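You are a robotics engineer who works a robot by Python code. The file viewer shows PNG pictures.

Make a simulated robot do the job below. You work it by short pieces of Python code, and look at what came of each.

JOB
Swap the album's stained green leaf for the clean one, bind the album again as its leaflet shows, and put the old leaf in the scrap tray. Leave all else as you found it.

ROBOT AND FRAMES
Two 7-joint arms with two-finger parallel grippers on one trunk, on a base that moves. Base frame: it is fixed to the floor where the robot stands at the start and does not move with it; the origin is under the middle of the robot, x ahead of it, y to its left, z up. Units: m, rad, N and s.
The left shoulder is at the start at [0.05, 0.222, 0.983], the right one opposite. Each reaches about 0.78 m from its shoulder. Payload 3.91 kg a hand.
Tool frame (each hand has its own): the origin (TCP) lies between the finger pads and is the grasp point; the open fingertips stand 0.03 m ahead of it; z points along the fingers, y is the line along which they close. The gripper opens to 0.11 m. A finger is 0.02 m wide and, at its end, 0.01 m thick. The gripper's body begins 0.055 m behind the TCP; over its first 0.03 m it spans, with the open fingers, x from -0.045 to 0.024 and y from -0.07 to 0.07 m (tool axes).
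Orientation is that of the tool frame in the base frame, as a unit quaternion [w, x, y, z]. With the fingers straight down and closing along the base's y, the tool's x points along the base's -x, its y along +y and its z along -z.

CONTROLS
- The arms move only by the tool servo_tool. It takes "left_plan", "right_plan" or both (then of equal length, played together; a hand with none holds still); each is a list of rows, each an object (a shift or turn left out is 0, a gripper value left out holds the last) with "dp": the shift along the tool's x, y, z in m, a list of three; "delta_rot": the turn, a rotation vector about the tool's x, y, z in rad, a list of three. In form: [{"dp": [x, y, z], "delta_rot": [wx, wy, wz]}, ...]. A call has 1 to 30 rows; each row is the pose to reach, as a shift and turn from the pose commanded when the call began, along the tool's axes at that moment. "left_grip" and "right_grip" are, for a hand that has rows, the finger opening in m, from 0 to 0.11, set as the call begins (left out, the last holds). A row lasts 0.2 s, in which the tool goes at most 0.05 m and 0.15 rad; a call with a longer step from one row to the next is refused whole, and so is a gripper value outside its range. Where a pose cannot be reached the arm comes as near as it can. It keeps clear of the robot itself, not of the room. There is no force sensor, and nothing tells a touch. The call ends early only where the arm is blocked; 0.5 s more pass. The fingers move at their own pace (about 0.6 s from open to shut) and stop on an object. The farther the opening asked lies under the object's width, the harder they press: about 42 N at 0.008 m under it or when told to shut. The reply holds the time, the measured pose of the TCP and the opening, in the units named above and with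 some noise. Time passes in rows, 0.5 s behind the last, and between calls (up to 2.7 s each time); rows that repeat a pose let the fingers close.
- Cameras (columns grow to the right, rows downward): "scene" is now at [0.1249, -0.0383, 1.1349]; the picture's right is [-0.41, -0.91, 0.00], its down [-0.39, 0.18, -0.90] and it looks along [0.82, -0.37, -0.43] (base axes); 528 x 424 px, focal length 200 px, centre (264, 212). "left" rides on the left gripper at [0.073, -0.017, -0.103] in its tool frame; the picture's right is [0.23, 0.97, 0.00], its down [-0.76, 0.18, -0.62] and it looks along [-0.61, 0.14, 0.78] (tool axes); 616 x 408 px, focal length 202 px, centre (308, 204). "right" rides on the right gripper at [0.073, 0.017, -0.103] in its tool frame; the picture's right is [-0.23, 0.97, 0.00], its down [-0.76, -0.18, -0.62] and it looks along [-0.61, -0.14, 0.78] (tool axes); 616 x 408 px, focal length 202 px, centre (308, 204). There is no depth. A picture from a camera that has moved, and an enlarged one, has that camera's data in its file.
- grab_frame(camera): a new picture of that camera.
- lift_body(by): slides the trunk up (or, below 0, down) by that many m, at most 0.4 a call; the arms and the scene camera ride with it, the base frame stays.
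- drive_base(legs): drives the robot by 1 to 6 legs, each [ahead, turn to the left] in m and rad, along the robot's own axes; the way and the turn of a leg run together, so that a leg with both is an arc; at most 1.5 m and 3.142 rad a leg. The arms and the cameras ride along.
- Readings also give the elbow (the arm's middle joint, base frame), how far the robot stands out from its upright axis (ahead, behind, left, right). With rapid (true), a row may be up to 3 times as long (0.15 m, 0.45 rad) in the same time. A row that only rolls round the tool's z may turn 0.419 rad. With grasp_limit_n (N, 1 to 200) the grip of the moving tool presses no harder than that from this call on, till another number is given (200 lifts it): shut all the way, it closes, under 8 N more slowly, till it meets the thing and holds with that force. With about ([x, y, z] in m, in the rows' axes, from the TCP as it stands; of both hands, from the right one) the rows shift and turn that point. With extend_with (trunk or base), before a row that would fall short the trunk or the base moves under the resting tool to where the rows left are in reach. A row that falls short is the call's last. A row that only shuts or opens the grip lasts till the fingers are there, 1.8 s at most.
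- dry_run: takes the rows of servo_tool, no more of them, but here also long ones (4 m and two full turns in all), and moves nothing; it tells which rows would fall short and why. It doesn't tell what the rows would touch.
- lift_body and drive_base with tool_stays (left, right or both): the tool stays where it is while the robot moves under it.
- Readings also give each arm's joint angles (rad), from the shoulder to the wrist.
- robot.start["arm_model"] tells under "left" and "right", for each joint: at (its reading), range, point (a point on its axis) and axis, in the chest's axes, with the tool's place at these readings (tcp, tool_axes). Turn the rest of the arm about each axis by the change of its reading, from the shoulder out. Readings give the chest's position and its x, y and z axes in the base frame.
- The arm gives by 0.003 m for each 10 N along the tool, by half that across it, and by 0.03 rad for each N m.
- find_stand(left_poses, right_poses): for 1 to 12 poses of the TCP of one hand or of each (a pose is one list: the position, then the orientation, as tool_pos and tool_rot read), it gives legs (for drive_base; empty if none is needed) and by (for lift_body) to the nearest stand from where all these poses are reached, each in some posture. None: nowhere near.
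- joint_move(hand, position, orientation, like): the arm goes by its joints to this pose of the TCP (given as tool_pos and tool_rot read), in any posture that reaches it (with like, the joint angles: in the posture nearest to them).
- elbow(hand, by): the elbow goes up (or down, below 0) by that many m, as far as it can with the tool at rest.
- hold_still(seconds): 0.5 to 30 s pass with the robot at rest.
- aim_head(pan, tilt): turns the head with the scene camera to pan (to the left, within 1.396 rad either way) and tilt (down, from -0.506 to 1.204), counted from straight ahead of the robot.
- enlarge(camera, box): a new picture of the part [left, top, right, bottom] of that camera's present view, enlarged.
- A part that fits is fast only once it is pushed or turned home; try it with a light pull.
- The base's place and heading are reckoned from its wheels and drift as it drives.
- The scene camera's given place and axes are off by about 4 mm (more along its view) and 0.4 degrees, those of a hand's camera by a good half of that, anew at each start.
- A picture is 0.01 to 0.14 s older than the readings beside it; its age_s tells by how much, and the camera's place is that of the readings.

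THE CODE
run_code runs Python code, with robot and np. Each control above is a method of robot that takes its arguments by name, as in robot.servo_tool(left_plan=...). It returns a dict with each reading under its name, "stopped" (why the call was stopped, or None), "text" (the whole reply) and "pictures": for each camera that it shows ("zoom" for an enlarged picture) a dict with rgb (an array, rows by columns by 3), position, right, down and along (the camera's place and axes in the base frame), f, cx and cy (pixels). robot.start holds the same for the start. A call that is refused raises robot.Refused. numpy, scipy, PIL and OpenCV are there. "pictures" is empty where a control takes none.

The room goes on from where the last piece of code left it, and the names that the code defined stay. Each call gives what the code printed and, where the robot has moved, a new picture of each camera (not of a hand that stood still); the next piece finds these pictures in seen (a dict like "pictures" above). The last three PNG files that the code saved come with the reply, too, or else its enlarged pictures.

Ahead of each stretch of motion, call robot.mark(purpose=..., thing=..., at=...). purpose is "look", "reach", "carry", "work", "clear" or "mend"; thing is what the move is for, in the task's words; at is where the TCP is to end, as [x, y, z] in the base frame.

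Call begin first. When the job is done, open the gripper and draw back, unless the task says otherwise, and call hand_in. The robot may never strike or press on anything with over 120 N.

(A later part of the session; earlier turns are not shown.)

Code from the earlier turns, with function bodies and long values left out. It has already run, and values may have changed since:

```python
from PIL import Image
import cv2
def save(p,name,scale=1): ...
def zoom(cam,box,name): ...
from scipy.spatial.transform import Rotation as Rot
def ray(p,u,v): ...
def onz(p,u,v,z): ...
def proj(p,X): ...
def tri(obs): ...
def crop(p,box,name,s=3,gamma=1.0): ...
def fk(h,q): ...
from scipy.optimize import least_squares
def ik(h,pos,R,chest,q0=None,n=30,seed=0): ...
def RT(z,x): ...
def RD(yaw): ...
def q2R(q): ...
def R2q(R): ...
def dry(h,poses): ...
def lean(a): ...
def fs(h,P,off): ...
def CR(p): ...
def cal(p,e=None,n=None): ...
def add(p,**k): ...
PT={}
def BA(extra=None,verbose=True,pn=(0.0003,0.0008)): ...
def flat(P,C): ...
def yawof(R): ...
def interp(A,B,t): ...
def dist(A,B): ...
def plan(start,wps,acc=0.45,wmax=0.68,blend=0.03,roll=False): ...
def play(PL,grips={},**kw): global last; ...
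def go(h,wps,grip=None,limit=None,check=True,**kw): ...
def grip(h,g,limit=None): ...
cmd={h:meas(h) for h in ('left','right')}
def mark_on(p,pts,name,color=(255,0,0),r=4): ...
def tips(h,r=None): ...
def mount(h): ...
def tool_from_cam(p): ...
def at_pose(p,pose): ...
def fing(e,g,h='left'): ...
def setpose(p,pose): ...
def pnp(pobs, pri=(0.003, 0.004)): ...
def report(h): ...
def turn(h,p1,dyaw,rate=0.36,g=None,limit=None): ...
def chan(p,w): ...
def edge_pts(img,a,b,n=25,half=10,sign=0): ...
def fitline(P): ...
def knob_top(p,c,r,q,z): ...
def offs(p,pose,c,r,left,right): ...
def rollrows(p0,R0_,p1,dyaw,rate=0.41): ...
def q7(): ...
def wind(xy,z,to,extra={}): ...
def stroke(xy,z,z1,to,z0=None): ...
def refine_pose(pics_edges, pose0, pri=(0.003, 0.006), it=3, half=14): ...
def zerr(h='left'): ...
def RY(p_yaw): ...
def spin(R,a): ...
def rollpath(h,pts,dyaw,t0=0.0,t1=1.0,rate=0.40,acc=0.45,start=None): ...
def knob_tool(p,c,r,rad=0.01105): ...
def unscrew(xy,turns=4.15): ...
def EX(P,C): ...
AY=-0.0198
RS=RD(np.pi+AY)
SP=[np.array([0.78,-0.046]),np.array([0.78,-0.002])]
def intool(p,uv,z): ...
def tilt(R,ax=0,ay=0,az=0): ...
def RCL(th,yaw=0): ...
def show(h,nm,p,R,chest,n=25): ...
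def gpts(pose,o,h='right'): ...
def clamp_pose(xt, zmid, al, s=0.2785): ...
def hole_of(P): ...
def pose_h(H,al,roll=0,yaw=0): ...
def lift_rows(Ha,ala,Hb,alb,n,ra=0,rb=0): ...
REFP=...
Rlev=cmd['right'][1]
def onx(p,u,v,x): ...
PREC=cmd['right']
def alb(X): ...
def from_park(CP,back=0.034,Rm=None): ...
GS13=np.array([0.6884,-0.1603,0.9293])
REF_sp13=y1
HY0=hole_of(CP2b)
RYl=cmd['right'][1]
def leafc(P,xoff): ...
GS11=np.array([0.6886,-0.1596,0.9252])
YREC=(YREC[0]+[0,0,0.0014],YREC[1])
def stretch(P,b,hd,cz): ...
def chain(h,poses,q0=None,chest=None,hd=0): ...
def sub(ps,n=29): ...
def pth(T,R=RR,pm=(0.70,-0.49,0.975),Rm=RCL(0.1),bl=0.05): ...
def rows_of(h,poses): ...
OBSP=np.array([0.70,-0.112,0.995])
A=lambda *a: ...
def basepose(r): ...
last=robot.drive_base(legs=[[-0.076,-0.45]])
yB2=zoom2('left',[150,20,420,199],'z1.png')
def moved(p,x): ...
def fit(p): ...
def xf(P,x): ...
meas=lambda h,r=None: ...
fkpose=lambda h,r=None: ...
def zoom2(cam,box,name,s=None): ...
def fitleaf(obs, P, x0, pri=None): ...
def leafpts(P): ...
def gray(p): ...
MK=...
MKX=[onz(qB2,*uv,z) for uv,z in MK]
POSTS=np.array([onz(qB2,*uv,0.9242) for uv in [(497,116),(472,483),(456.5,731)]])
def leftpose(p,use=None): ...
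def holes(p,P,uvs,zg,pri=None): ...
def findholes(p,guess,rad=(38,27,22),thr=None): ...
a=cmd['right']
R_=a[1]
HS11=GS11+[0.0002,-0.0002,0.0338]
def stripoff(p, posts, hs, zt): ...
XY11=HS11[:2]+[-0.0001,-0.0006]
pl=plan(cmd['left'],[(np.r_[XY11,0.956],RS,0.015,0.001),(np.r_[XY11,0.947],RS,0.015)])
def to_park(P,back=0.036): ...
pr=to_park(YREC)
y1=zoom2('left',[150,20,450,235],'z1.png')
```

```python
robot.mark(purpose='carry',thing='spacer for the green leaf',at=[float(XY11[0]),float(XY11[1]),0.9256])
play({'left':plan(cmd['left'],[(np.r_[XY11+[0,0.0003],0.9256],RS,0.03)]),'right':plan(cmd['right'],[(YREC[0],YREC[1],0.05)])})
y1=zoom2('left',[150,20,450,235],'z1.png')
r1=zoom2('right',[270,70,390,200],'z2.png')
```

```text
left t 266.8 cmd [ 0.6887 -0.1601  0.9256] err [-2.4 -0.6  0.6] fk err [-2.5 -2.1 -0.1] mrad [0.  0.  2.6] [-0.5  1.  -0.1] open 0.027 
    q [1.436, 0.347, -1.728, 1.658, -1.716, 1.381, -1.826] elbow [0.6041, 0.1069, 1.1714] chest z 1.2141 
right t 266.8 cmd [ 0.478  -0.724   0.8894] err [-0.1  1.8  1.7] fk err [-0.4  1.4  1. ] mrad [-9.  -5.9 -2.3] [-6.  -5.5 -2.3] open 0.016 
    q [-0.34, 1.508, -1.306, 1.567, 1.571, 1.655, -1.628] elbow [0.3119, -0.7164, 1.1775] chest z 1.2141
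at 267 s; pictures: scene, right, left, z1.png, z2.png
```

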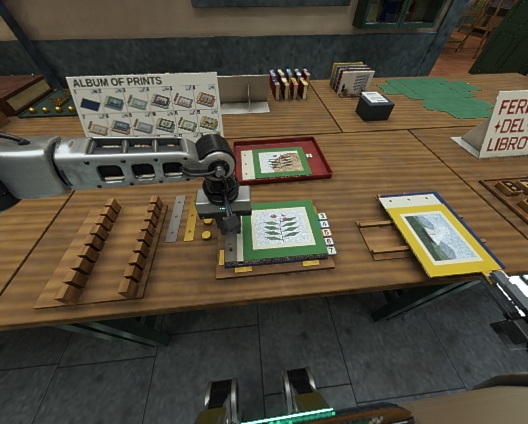

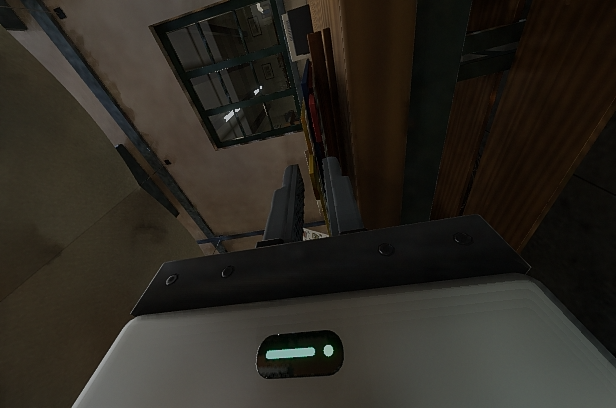

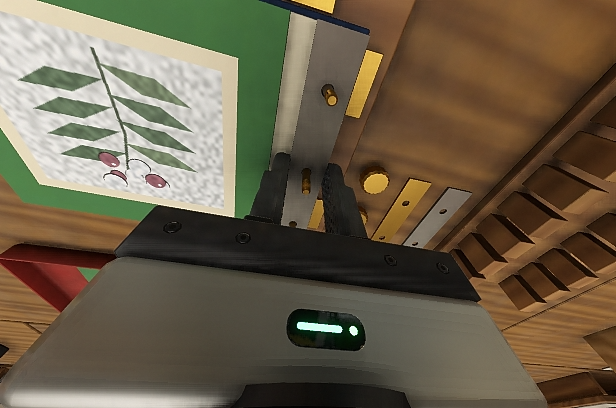

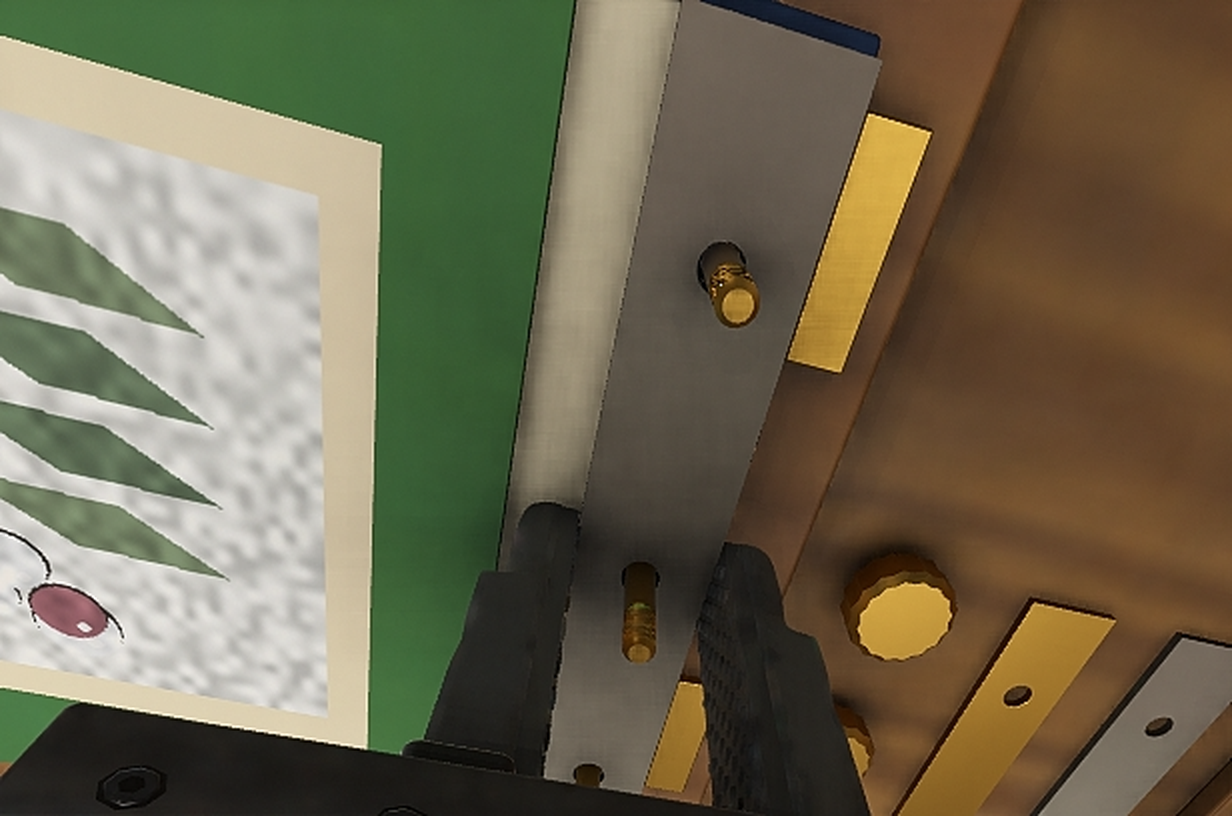

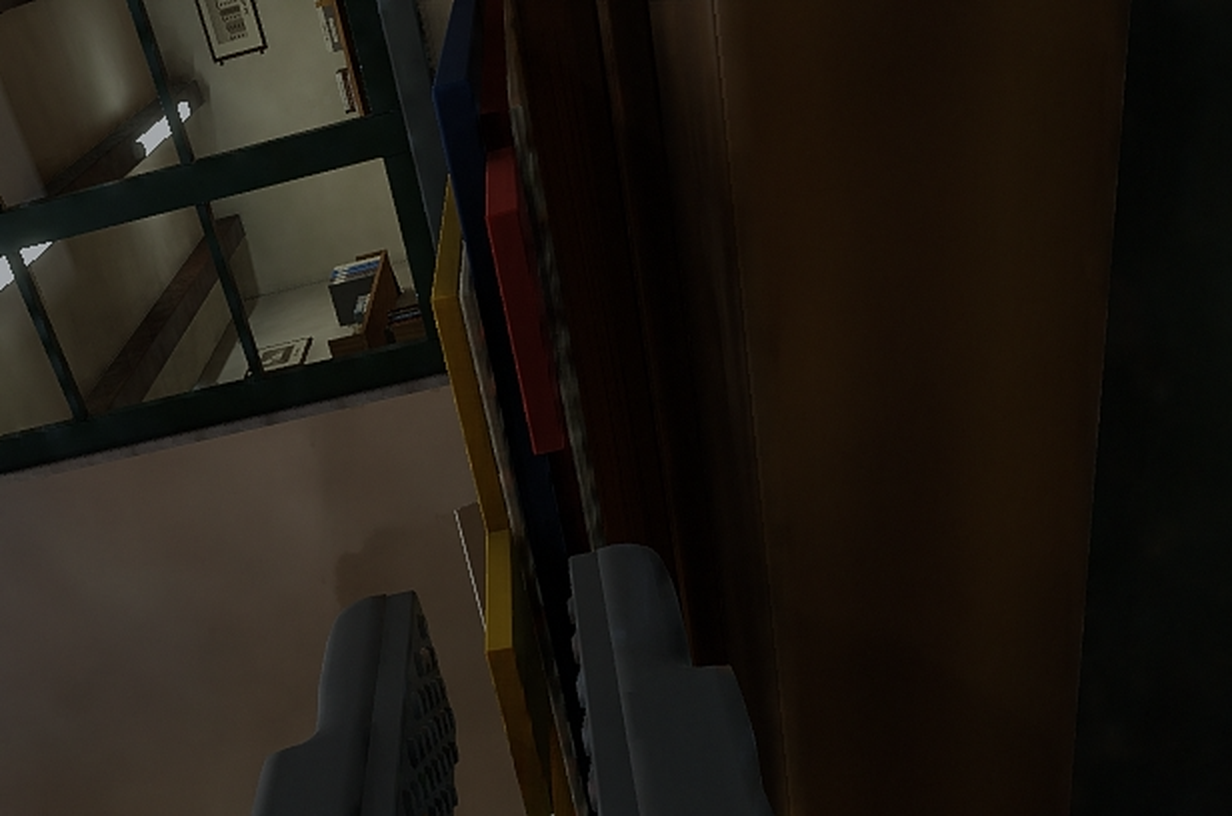

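```python
YG=(YREC[0]+[0,-0.0015,-0.001],Rot.from_rotvec([0.004,0.003,0]).as_matrix()@YREC[1])
robot.mark(purpose='reach',thing='yellow leaf (tab 2)',at=[float(v) for v in YG[0]])
play({'right':[YG,YG],'left':[cmd['left']]*2},{'right':0.0,'left':0.0335})
ra=zoom2('right',[270,70,390,200],'z3.png')
robot.mark(purpose='carry',thing='yellow leaf',at=[0.7305,-0.4236,0.936])
HY=HY0+[0.0005,-0.0012,0.034]; PHY=pose_h(HY,0.03,0.004)
pr=plan(cmd['right'],[(YG[0]+[0,0,0.012],YG[1],0.04,0.004),(YG[0]+[0,0,0.08],YG[1],0.2,0.035),((0.62,-0.60,0.978),spin(RYl,-0.8),0.2,0.08),(PHY[0]+[0,-0.012,0.026],PHY[1],0.2,0.015),(PHY[0],PHY[1],0.06)],acc=0.35)
pl=plan(cmd['left'],[(cmd['left'][0]+[0,0,0.042],RS,0.1,0.008),((0.765,-0.025,0.965),RS,0.2,0.04),(np.r_[SP[1],0.925],RS,0.15,0.015),(np.r_[SP[1]+[0.0003,0],0.901],RS,0.08)])
t=dry('right',pr); print(len(pr),len(pl),t)
if 'every' in t:
    play({'right':pr,'left':pl})
    y1=zoom2('left',[150,20,450,235],'z1.png')
    r1=zoom2('right',[220,60,460,240],'z2.png')
```

```text
right t 267.4 cmd [ 0.478  -0.7255  0.8884] err [0.8 1.4 2.3] fk err [-0.4  1.3  1.8] mrad [-5.9 -0.  -1.2] [-5.8  0.5 -2. ] open 0.0023 
    q [-0.342, 1.513, -1.306, 1.566, 1.573, 1.648, -1.618] elbow [0.3119, -0.7164, 1.1775] chest z 1.2141 
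left t 267.4 cmd [ 0.6887 -0.1601  0.9256] err [-2.3 -0.1  0.5] fk err [-2.  -1.1 -0.2] mrad [0.  0.  2.6] [-0.4  1.1  2. ] open 0.0338 
    q [1.436, 0.349, -1.728, 1.658, -1.716, 1.381, -1.826] elbow [0.6006, 0.111, 1.1736] chest z 1.2141 
19 10 every row is in reach
right t 271.6 cmd [ 0.731  -0.4267  0.9451] err [-0.3  3.   0.5] fk err [0.3 1.6 0.5] mrad [-3.9  0.1  1. ] [-5.2 -4.6  0.7] open 0.0023 
    q [0.648, 0.817, -0.89, 1.051, -0.475, 1.442, -0.339] elbow [0.4602, -0.6232, 1.0551] chest z 1.221 
left t 271.6 cmd [ 0.7803 -0.0005  0.901 ] err [-2.4 -2.2 -1.9] fk err [-1.2 -2.3 -1.8] mrad [0.  2.  2.6] [-1.1  1.6  1. ] open 0.034 
    q [1.375, 0.609, -1.705, 1.368, -1.681, 1.299, -2.375] elbow [0.5693, 0.1782, 1.1682] chest z 1.221
at 272 s; pictures: scene, right, left, z3.png, z1.png, z2.png
```

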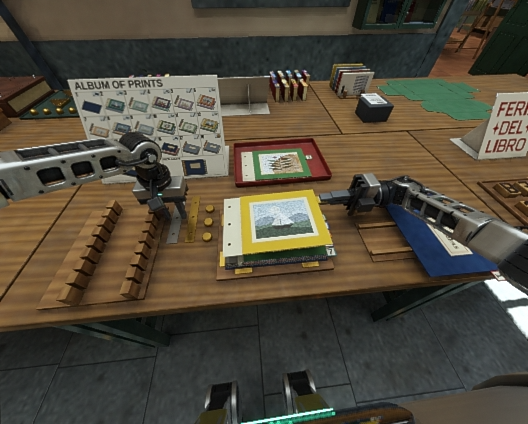

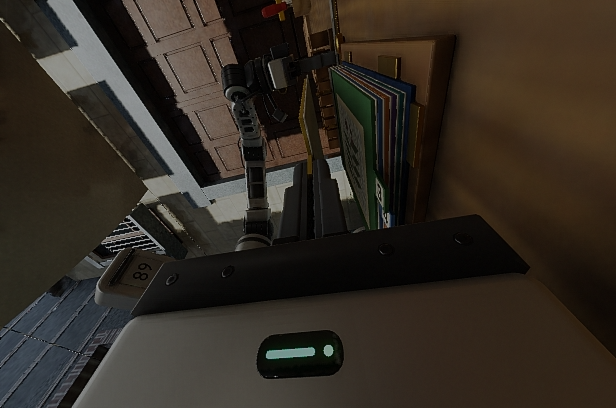

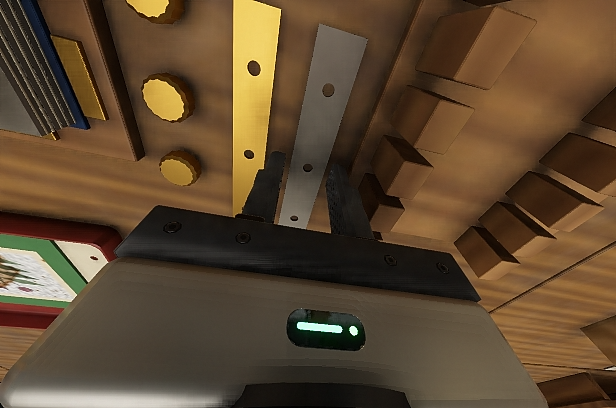

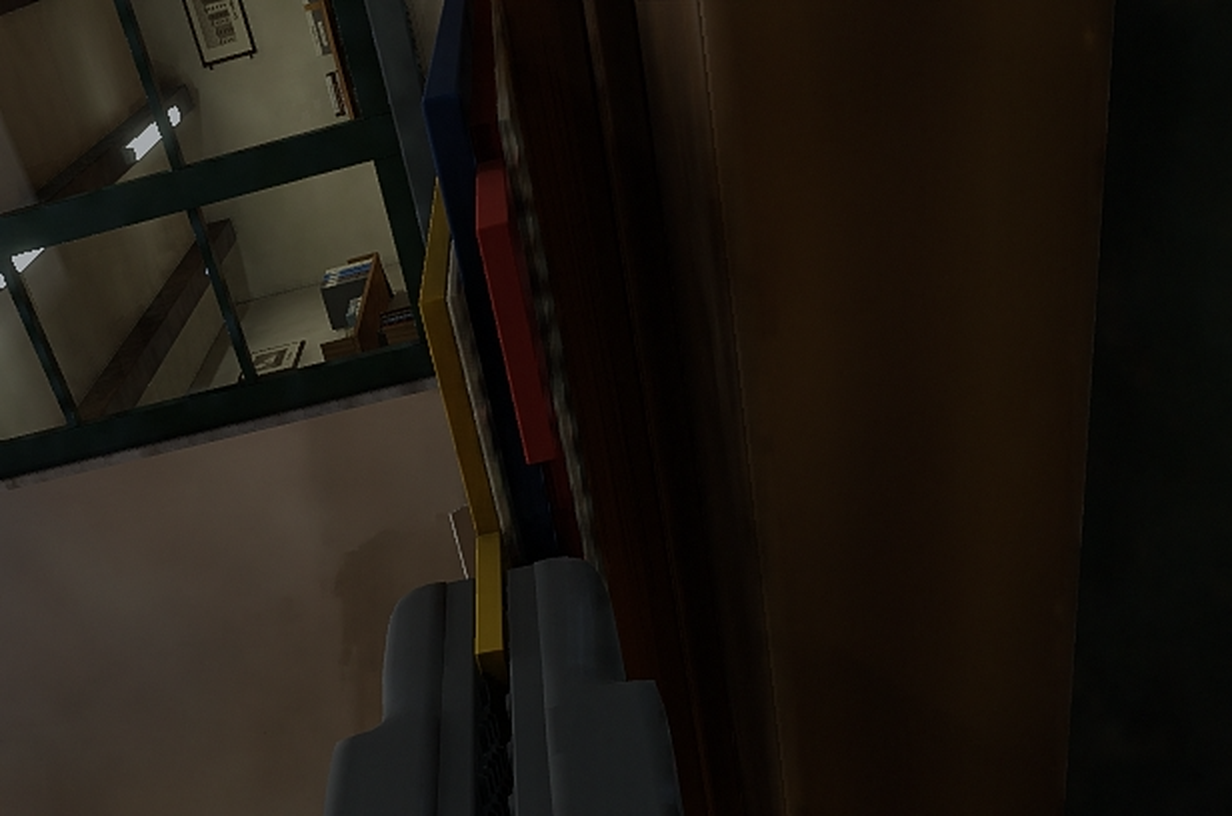

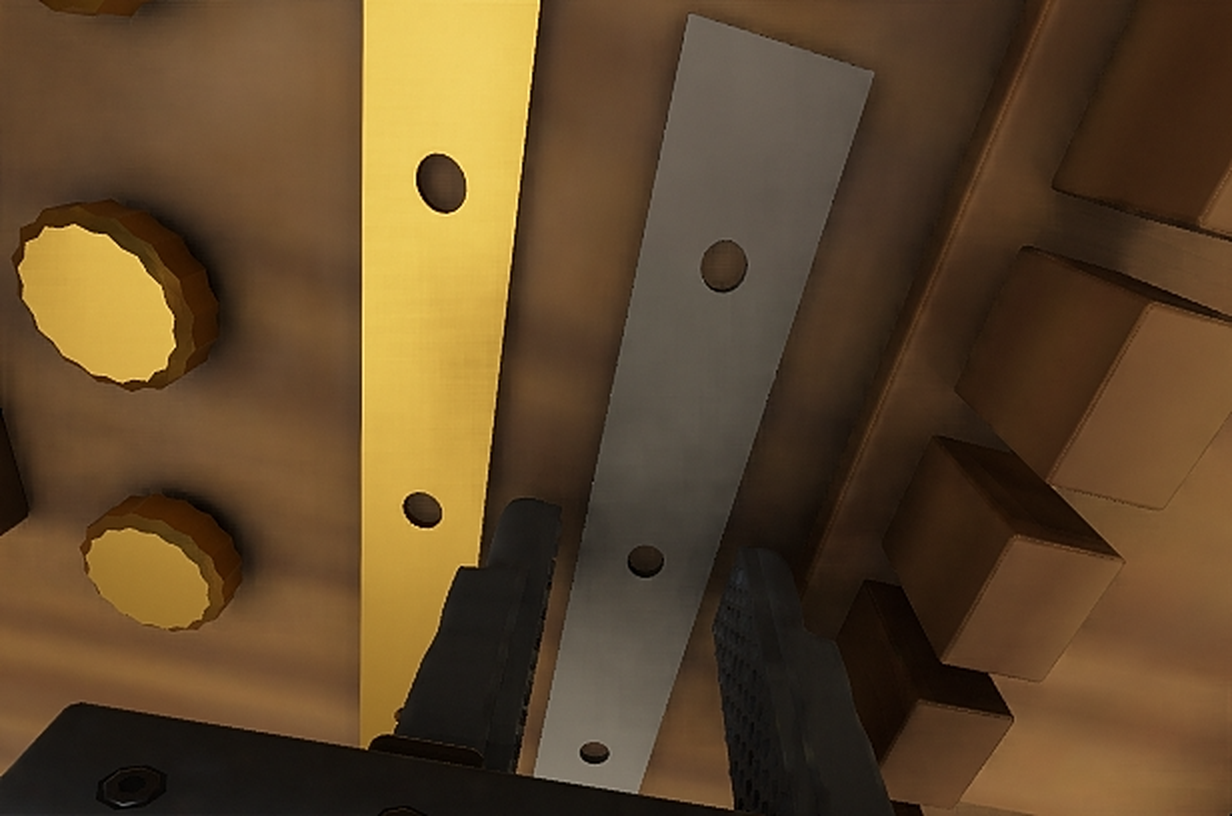

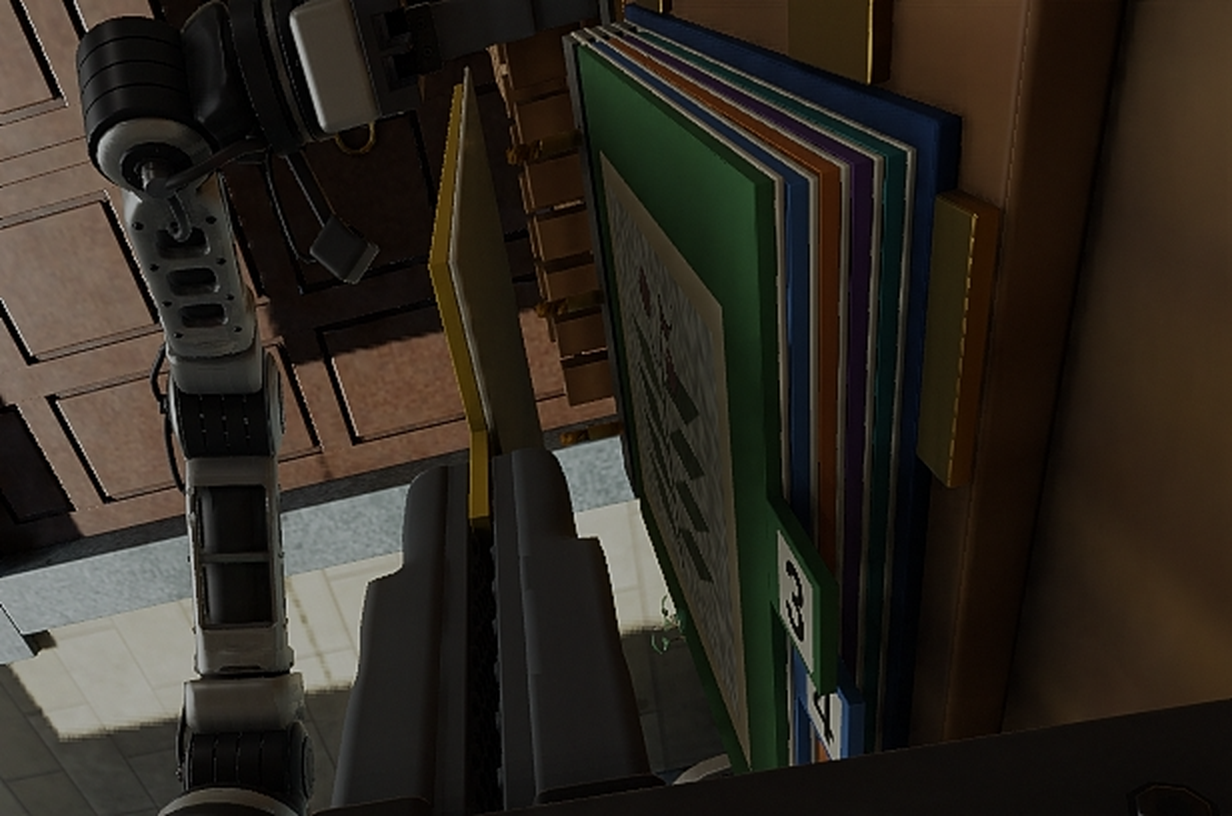

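```python
def stripfit(p,uvs,zg):
    q=cal(p); sp=0.05615
    def pts(x): return [x[:3]+k*sp*np.array([np.cos(x[3]),np.sin(x[3]),x[4]]) for k in(-1,0,1)]
    s=least_squares(lambda x:np.r_[np.concatenate([proj(q,X)-uv for X,uv in zip(pts(x),uvs)])/0.5,x[4]/0.004],np.r_[p['pose'][0][:2],zg,AY,0],x_scale=0.001)
    return s.x,np.round(s.fun[:6]*0.5,1)
x,r=stripfit(y1,[(724,265.5),(645.5,561.5),(594.5,752)],0.8625); print(np.round(x,4),r)
xh,r=stripfit(REF_sp13,[(723.5,263.5),(641.5,574),(589,771.5)],0.93); print('as held',np.round(xh[:3]-REF_sp13['pose'][0],4),np.round(xh[3:],4),r)
xb,r=stripfit(y1,[(441,183),(422,509.5),(401,713)],0.8625); print('brass',np.round(xb,4),r)
```

```text
[ 0.7819  0.0006  0.8641 -0.0235 -0.0037] [ 0.   0.2 -0.  -0.6  0.   0.5]
as held [ 0.0002 -0.     -0.0285] [-0.0233 -0.0001] [ 0.   0.  -0.1 -0.   0.1  0. ]
brass [ 0.7802 -0.0465  0.8632 -0.0406 -0.0089] [ 1.4  0.5 -3.6 -1.7  2.2  1.2]
at 272 s; pictures: none, as the robot has not moved
```

```python
G13=np.array([0.7817,0.0005,0.8903])
robot.mark(purpose='reach',thing='spacer for the yellow leaf',at=[float(v) for v in G13])
go('left',[(G13,RS,0.035)])
play({'left':[cmd['left']]},{'left':0.022})
ya=zoom2('left',[150,20,450,235],'z3.png')
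if last['left_opening']>0.025:
    robot.mark(purpose='carry',thing='spacer for the yellow leaf',at=[float(v) for v in OBSP])
    go('left',[(np.r_[G13[:2],0.935],RS,0.12,0.02),(OBSP,RS,0.2)])
    y1=zoom2('left',[150,20,420,199],'z1.png')
    PL,d,r=leftpose(y1); print(d,r)
    hs=findholes(y1,[(485,112),(461,497),(446,752)]); print(hs)
    print(holes(y1,PL,[h[:2] for h in hs],0.009))
```

```text
left t 272.3 cmd [0.7817 0.0005 0.8903] err [-2.2 -0.6 -0.7] fk err [-1.2 -2.3 -0.3] mrad [0.  0.  0.6] [-0.8  0.1  1.5] open 0.034 
    q [1.358, 0.6, -1.709, 1.344, -1.688, 1.281, -2.386] elbow [0.5697, 0.1754, 1.164] chest z 1.2211 
left t 273.0 cmd [0.7817 0.0005 0.8903] err [-1.9 -0.5 -0.7] fk err [-0.8 -2.7  0.5] mrad [-0.  -2.   0.6] [-0.8 -2.1 -0.7] open 0.0271 
    q [1.36, 0.6, -1.709, 1.346, -1.689, 1.281, -2.386] elbow [0.5697, 0.1754, 1.164] chest z 1.221 
left t 275.2 cmd [ 0.7   -0.112  0.995] err [-0.1  0.1 -0.7] fk err [ 0.  -0.5  0. ] mrad [-0.  -2.   0.6] [-1.1 -1.4  1.3] open 0.0268 
    q [1.524, 0.511, -1.63, 1.751, -1.627, 1.496, -1.916] elbow [0.5852, 0.1538, 1.2054] chest z 1.221 
[[-4.599999904632568, -12.600000381469727], [-5.199999809265137, -12.800000190734863], [-4.099999904632568, -7.800000190734863], [-2.200000047683716, -9.5], [-2.200000047683716, -9.5], [-2.0999999046325684, -8.300000190734863], [14.399999618530273, 20.5], [-77.80000305175781, 3.299999952316284], [-7.599999904632568, -4.300000190734863]] 42.73420637777676
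[(484.5, 94.5, 55, 71), (463.3, 485.3, 41, 47), (449.3, 742.0, 29, 38)]
(array([  2.59,  -2.43,   5.28,  40.78, -24.24]), array([-0. ,  0.2,  0. , -0.6,  0. ,  0.4]))
at 275 s; pictures: scene, left, z3.png, z1.png
```

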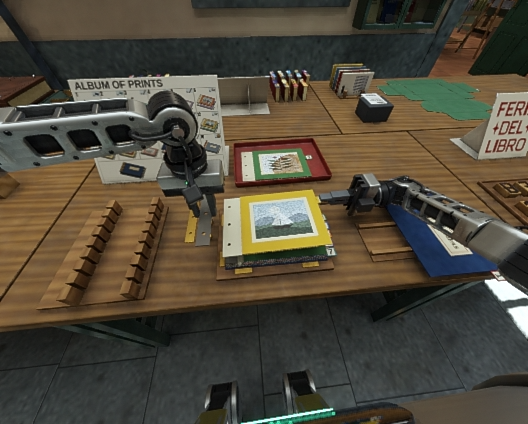

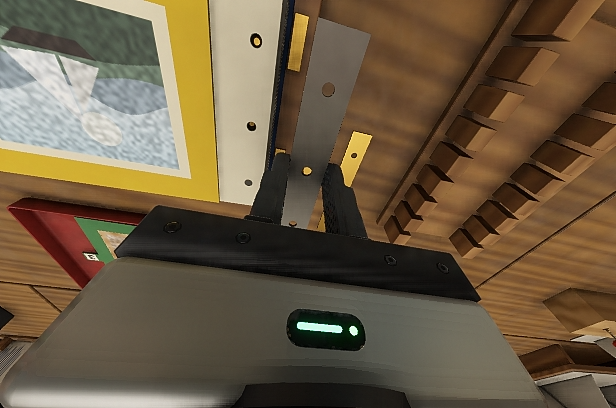

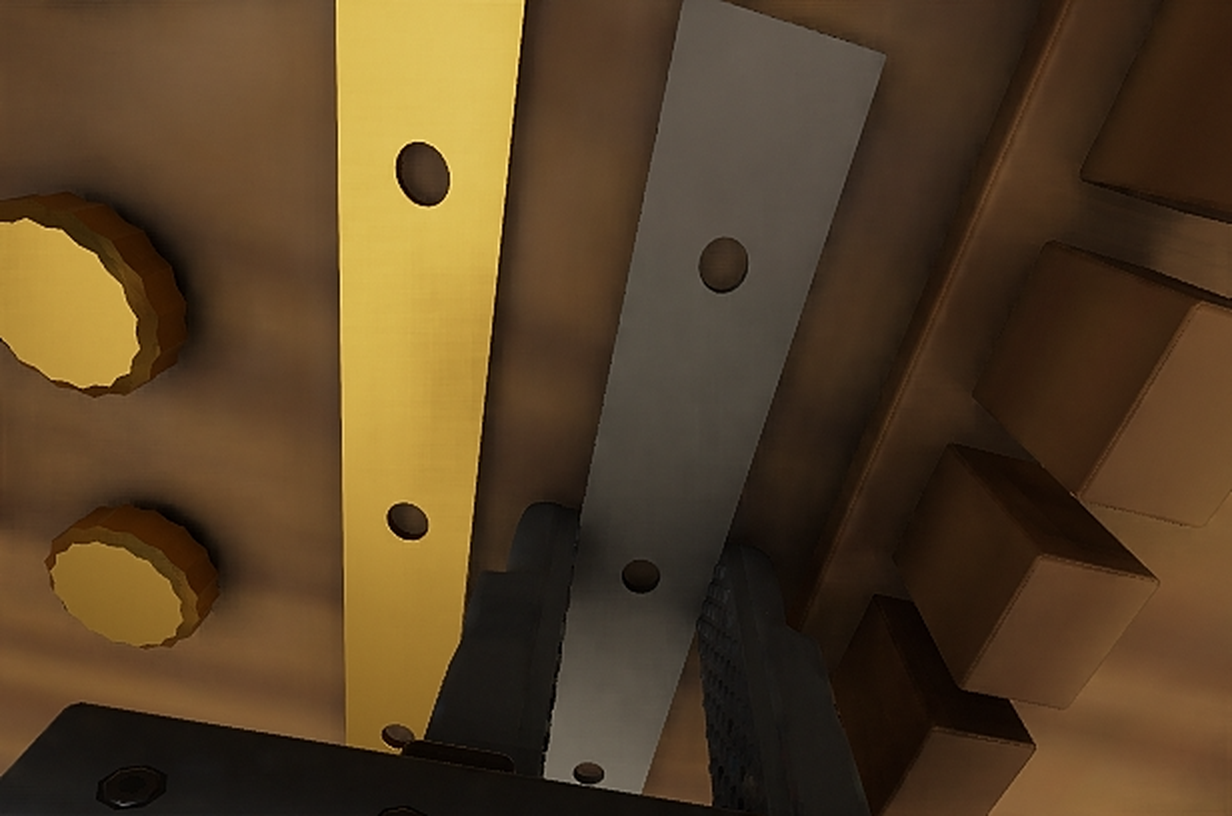

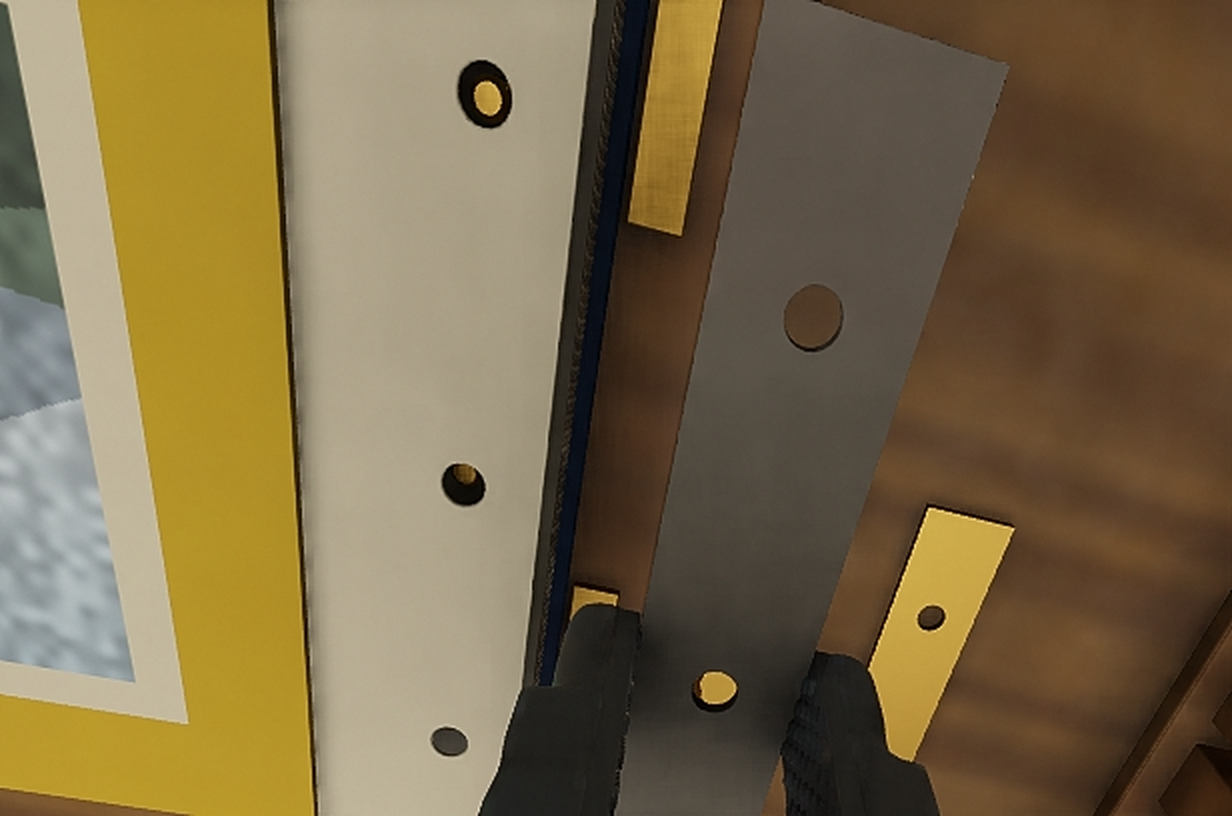

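```python
def leftpose2(p,use,posts={}):
    a=np.array([uv for uv,z in MK],np.float32)
    b,st,er=cv2.calcOpticalFlowPyrLK(gray(yB2),gray(p),a,None,winSize=(25,25),maxLevel=2)
    q=dict(p); q['sig']=0.5
    P,x,r=pnp([(q,MKX[i],b[i]) for i in use if st[i]]+[(q,POSTS[i],A(*uv)) for i,uv in posts.items()],pri=(0.002,0.004))
    return P,r
PL,r=leftpose2(y1,[0,1,3,4,5],{0:(487.5,97.5)}); print(r,[np.round(proj(cal(at_pose(y1,PL)),X),1) for X in POSTS])
print(holes(y1,PL,[h[:2] for h in hs],0.009))
```

```text
0.5147792888920943 [array([488. ,  97.5]), array([465.2, 470.3]), array([451.3, 721.8])]
(array([-0.53,  1.45,  8.83,  2.78, -1.28]), array([ 0.,  0., -0., -0.,  0.,  0.]))
at 275 s; pictures: none, as the robot has not moved
```

```python
def hrows(Ha,ala,ya_,Hb,alb_,yb,n,ra=0.004,rb=None,ease=0.5):
    rb=ra if rb is None else rb
    t=np.linspace(0,1,n+1)[1:]; t=(1-ease)*t+ease*(3*t**2-2*t**3)
    return [pose_h(np.array(Ha)+(np.array(Hb)-np.array(Ha))*k,ala+(alb_-ala)*k,ra+(rb-ra)*k,ya_+(yb-ya_)*k) for k in t]
HYa=HY+[0.0005,-0.0013,-0.004]; HYb=HYa+[0,0,-0.0105]
robot.mark(purpose='carry',thing='yellow leaf',at=[0.7305,-0.4246,0.937])
play({'right':hrows(HY,0.03,0,HYa,0.04,-0.002,3,ease=0.2)+hrows(HYa,0.04,-0.002,HYb,0.068,-0.002,5,ease=0.2)})
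y1=zoom2('left',[150,20,420,199],'z1.png')
```

```text
right t 277.1 cmd [ 0.7311 -0.4275  0.9407] err [0.  2.8 0.2] fk err [ 0.3  1.2 -0.6] mrad [-7.  -6.   0.3] [-5.1 -2.8  1.7] open 0.0023 
    q [0.654, 0.824, -0.901, 1.056, -0.501, 1.426, -0.333] elbow [0.459, -0.6272, 1.058] chest z 1.221
at 277 s; pictures: scene, right, z1.png
```

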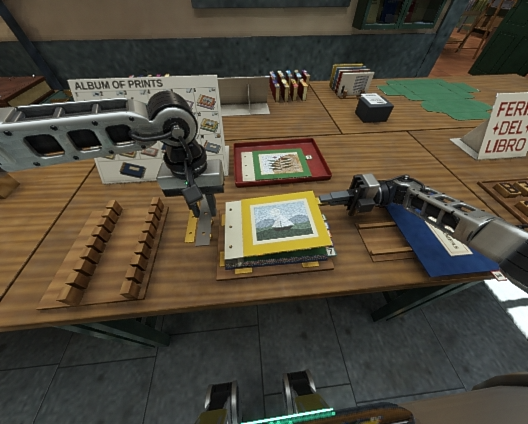

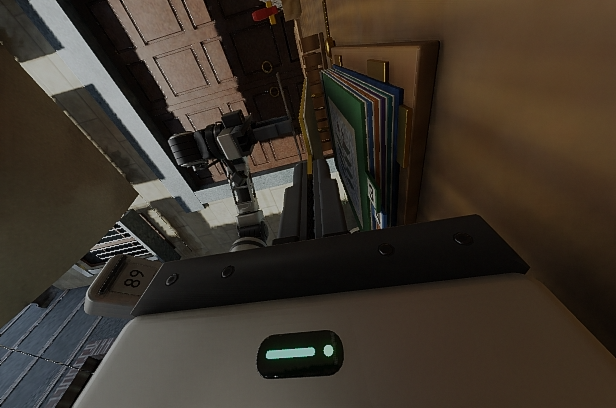

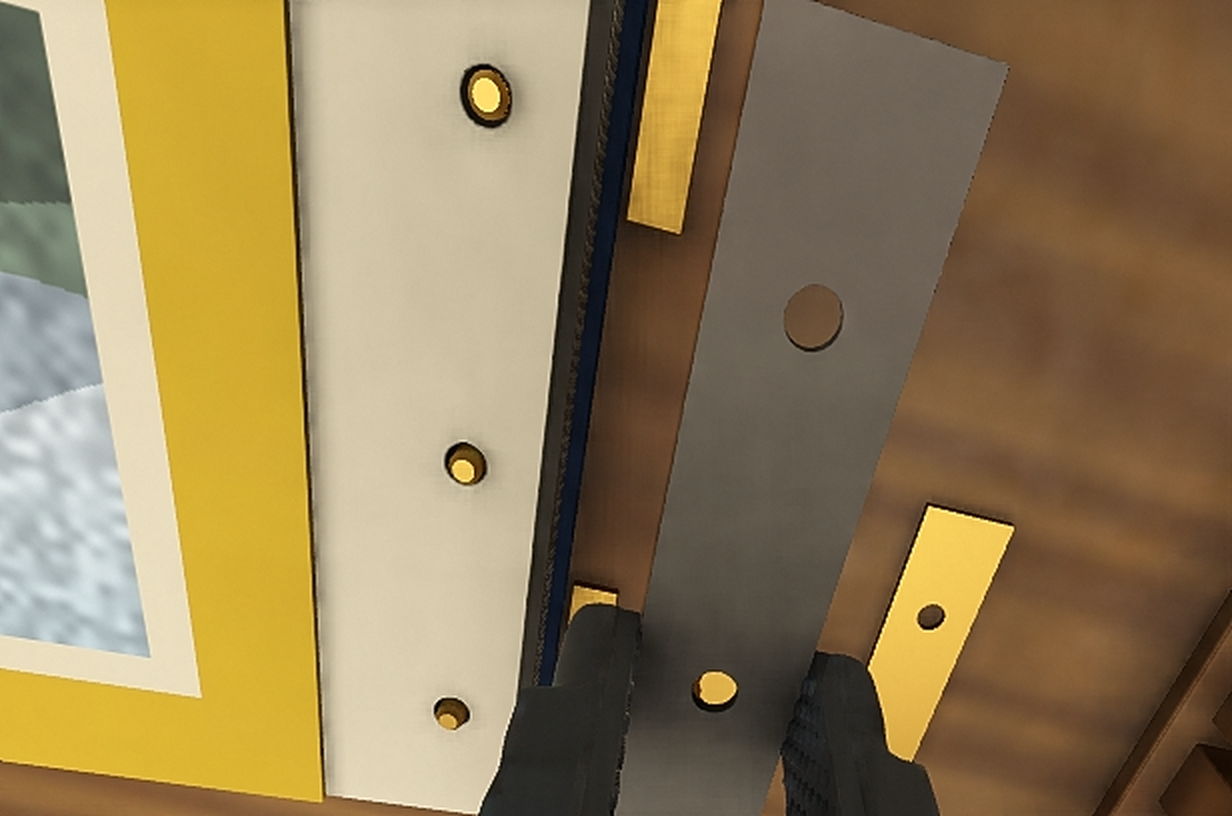

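```python
HYc=np.array([HYb[0],HYb[1]+0.0002,0.9035])
play({'right':hrows(HYb,0.068,-0.002,HYc,0.125,-0.002,6)})
play({'right':[cmd['right']]*2},{'right':0.078})
y1=zoom2('left',[150,20,420,199],'z1.png')
r1=zoom2('right',[220,60,460,240],'z2.png')
```

```text
right t 278.5 cmd [ 0.7311 -0.4259  0.9367] err [-0.5  1.8  0. ] fk err [-0.2  1.2  0.4] mrad [-5.1 -2.4 -1.3] [-5.8 -1.7 -1.1] open 0.0023 
    q [0.661, 0.846, -0.916, 1.098, -0.538, 1.381, -0.309] elbow [0.4572, -0.6315, 1.0651] chest z 1.221 
right t 279.4 cmd [ 0.7311 -0.4259  0.9367] err [-0.4  1.7 -0.2] fk err [-0.2  1.   0.4] mrad [-5.1 -5.2 -1.1] [-5.8 -3.7 -0.9] open 0.0783 
    q [0.661, 0.846, -0.916, 1.098, -0.538, 1.381, -0.311] elbow [0.4572, -0.6315, 1.0651] chest z 1.221
at 279 s; pictures: scene, right, z1.png, z2.png
```

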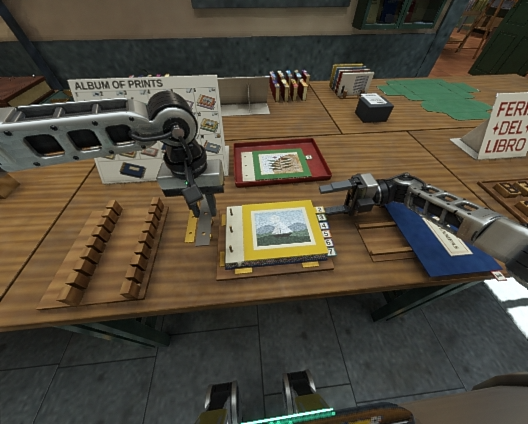

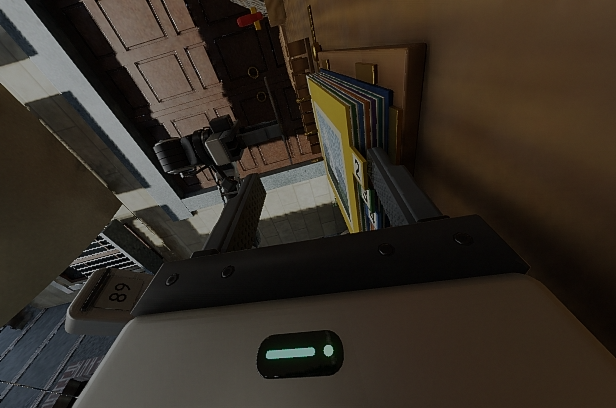

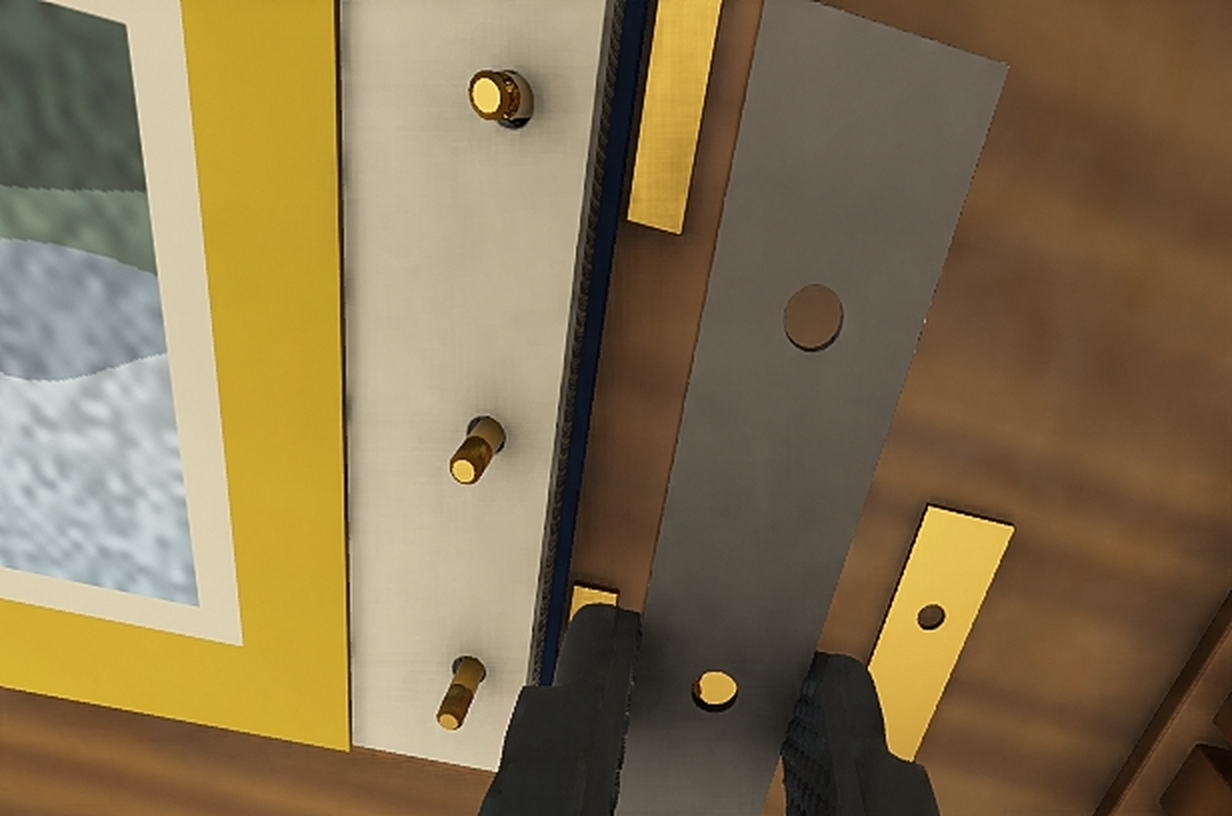

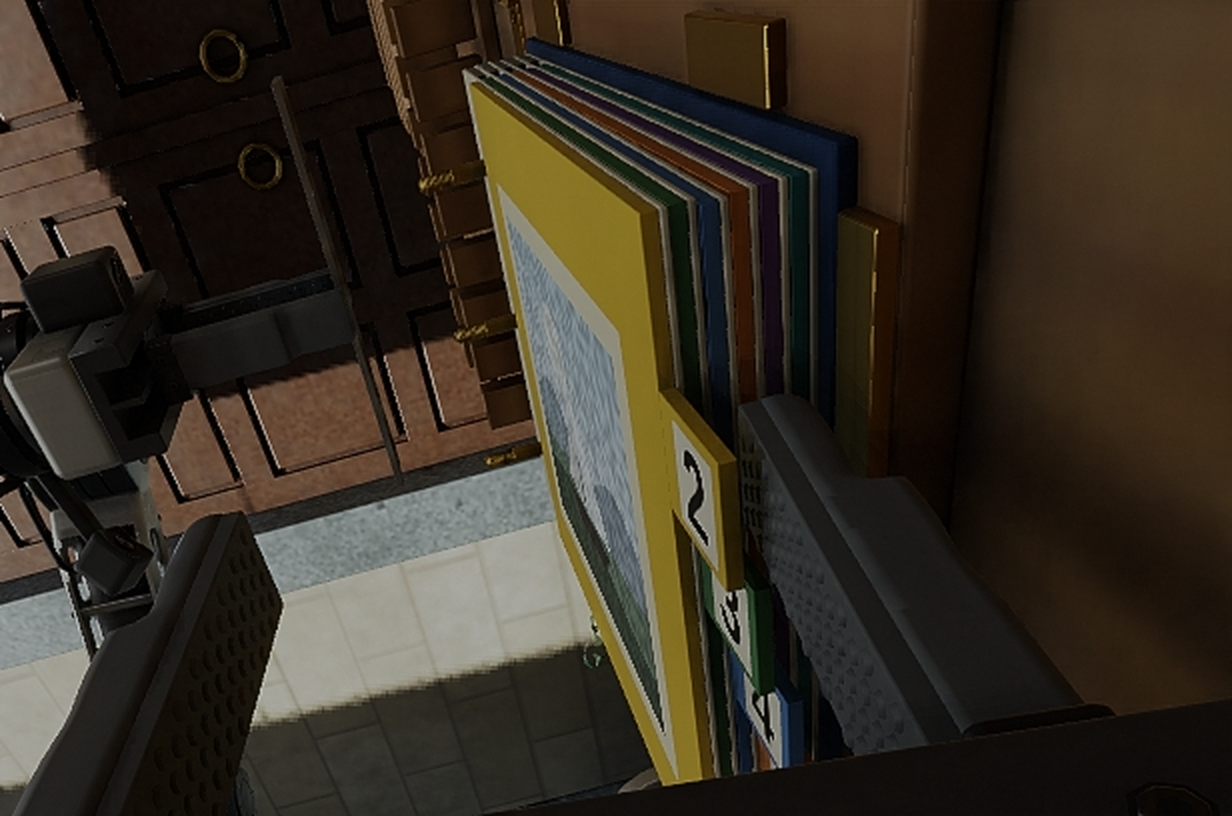

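```python
a=cmd['right']; R_=a[1]
pr=plan(a,[(a[0]-R_[:,2]*0.034,R_,0.08,0.008),(a[0]+[-0.004,-0.01,0.038]-R_[:,2]*0.04,R_,0.12)])
HS13=np.array([0.6887,-0.1603,0.959])
pl=plan(cmd['left'],[(HS13+[0,0,0.02],RS,0.1,0.015),(HS13,RS,0.05)])
robot.mark(purpose='carry',thing='spacer for the yellow leaf',at=[float(v) for v in GS13])
play({'right':pr,'left':pl})
y1=zoom2('left',[150,20,450,235],'z1.png')
```

```text
right t 280.9 cmd [ 0.7263 -0.4756  0.9797] err [-1.6  1.5  0. ] fk err [-1.1  0.4  0.4] mrad [-5.1 -5.2 -1.1] [-6.6 -4.4 -2.9] open 0.0783 
    q [0.686, 0.965, -0.873, 1.122, -0.496, 1.477, -0.258] elbow [0.4485, -0.6547, 1.0879] chest z 1.221 
left t 280.9 cmd [ 0.6887 -0.1603  0.959 ] err [-1.8 -1.2 -0.5] fk err [-0.6 -1.9 -0.5] mrad [-0.  -2.   0.6] [-1.1 -1.8  1.6] open 0.0268 
    q [1.457, 0.36, -1.669, 1.686, -1.695, 1.445, -1.82] elbow [0.6046, 0.1134, 1.1856] chest z 1.221
at 281 s; pictures: scene, right, left, z1.png
```

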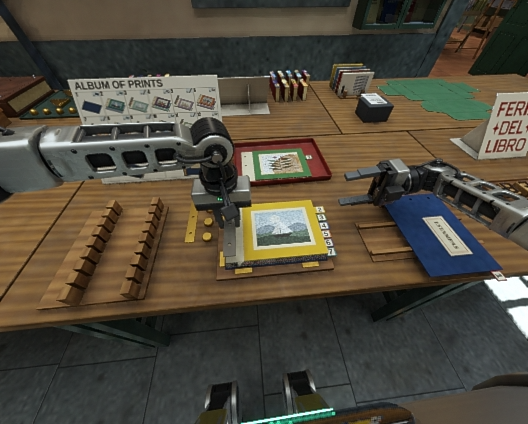

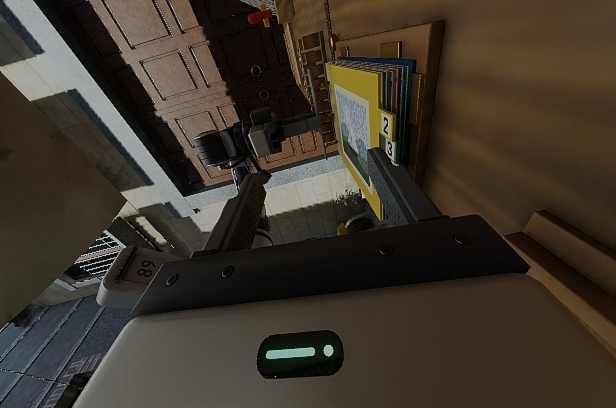

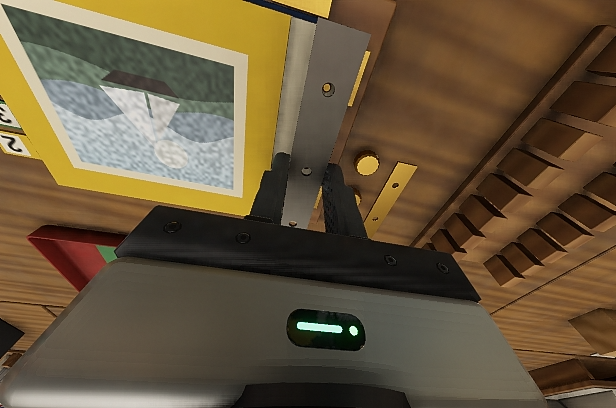

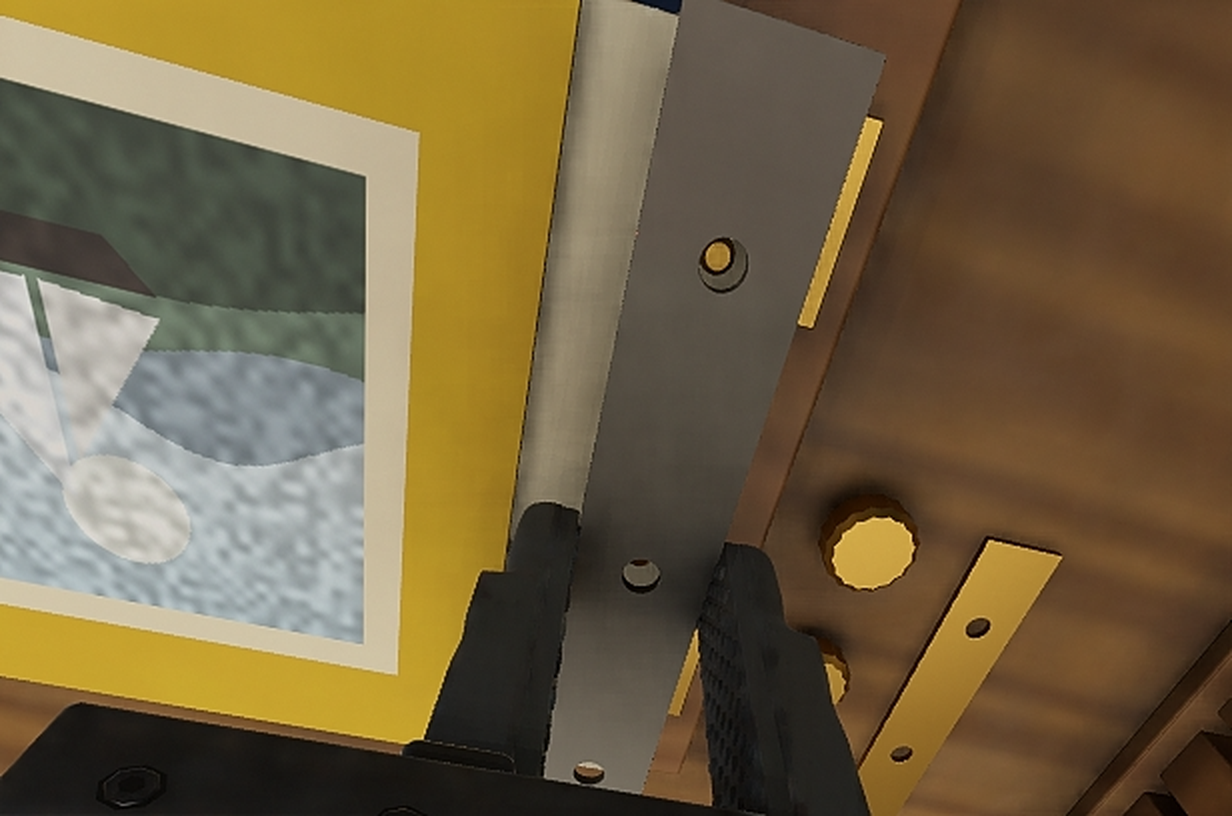

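```python
pl=plan(cmd['left'],[(np.r_[HS13[:2],0.948],RS,0.015,0.001),(np.r_[HS13[:2]+[0,0.0001],0.9298],RS,0.03)])
PR2=(PREC[0]+np.array([0,-0.0012,-0.0008]),PREC[1])
pr=to_park(PR2)
t=dry('right',pr); print(len(pr),t,[ (float(round(g[:,2].min(),3)),float(round(g[g[:,2].argmin(),0],3))) for g in [gpts(P,0.016) for P in pr]])
if 'every' in t:
    robot.mark(purpose='reach',thing='red leaf with spacer and cover (tab 1)',at=[float(v) for v in PR2[0]])
    play({'right':pr,'left':pl},{'right':0.016})
    y1=zoom2('left',[150,20,450,235],'z1.png')
    r1=zoom2('right',[270,70,390,200],'z2.png')
    Image.fromarray(REFP['parked']['rgb']).save('z3.png')
```

```text
17 every row is in reach [(0.917, 0.743), (0.917, 0.68), (0.917, 0.656), (0.918, 0.629), (0.918, 0.603), (0.918, 0.616), (0.918, 0.587), (0.917, 0.505), (0.915, 0.468), (0.914, 0.431), (0.912, 0.395), (0.91, 0.362), (0.899, 0.333), (0.868, 0.327), (0.839, 0.328), (0.816, 0.329), (0.808, 0.329)]
right t 284.7 cmd [ 0.449  -0.7625  0.8791] err [-1.3  0.8  1.9] fk err [0.5 0.9 2.1] mrad [-11.9  -6.9   2.7] [-8.  -9.5  2.2] open 0.0162 
    q [-0.302, 1.421, -1.415, 1.325, 1.581, 1.737, -1.471] elbow [0.3043, -0.7102, 1.1568] chest z 1.221 
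left t 284.7 cmd [ 0.6887 -0.1602  0.9298] err [-2.1 -1.6 -0.8] fk err [-1.3 -1.1 -0.4] mrad [-2.  -2.   0.6] [-1.2 -1.3  1.5] open 0.0268 
    q [1.407, 0.353, -1.702, 1.66, -1.744, 1.398, -1.827] elbow [0.6004, 0.1104, 1.1697] chest z 1.221
at 285 s; pictures: scene, right, left, z1.png, z2.png, z3.png
```

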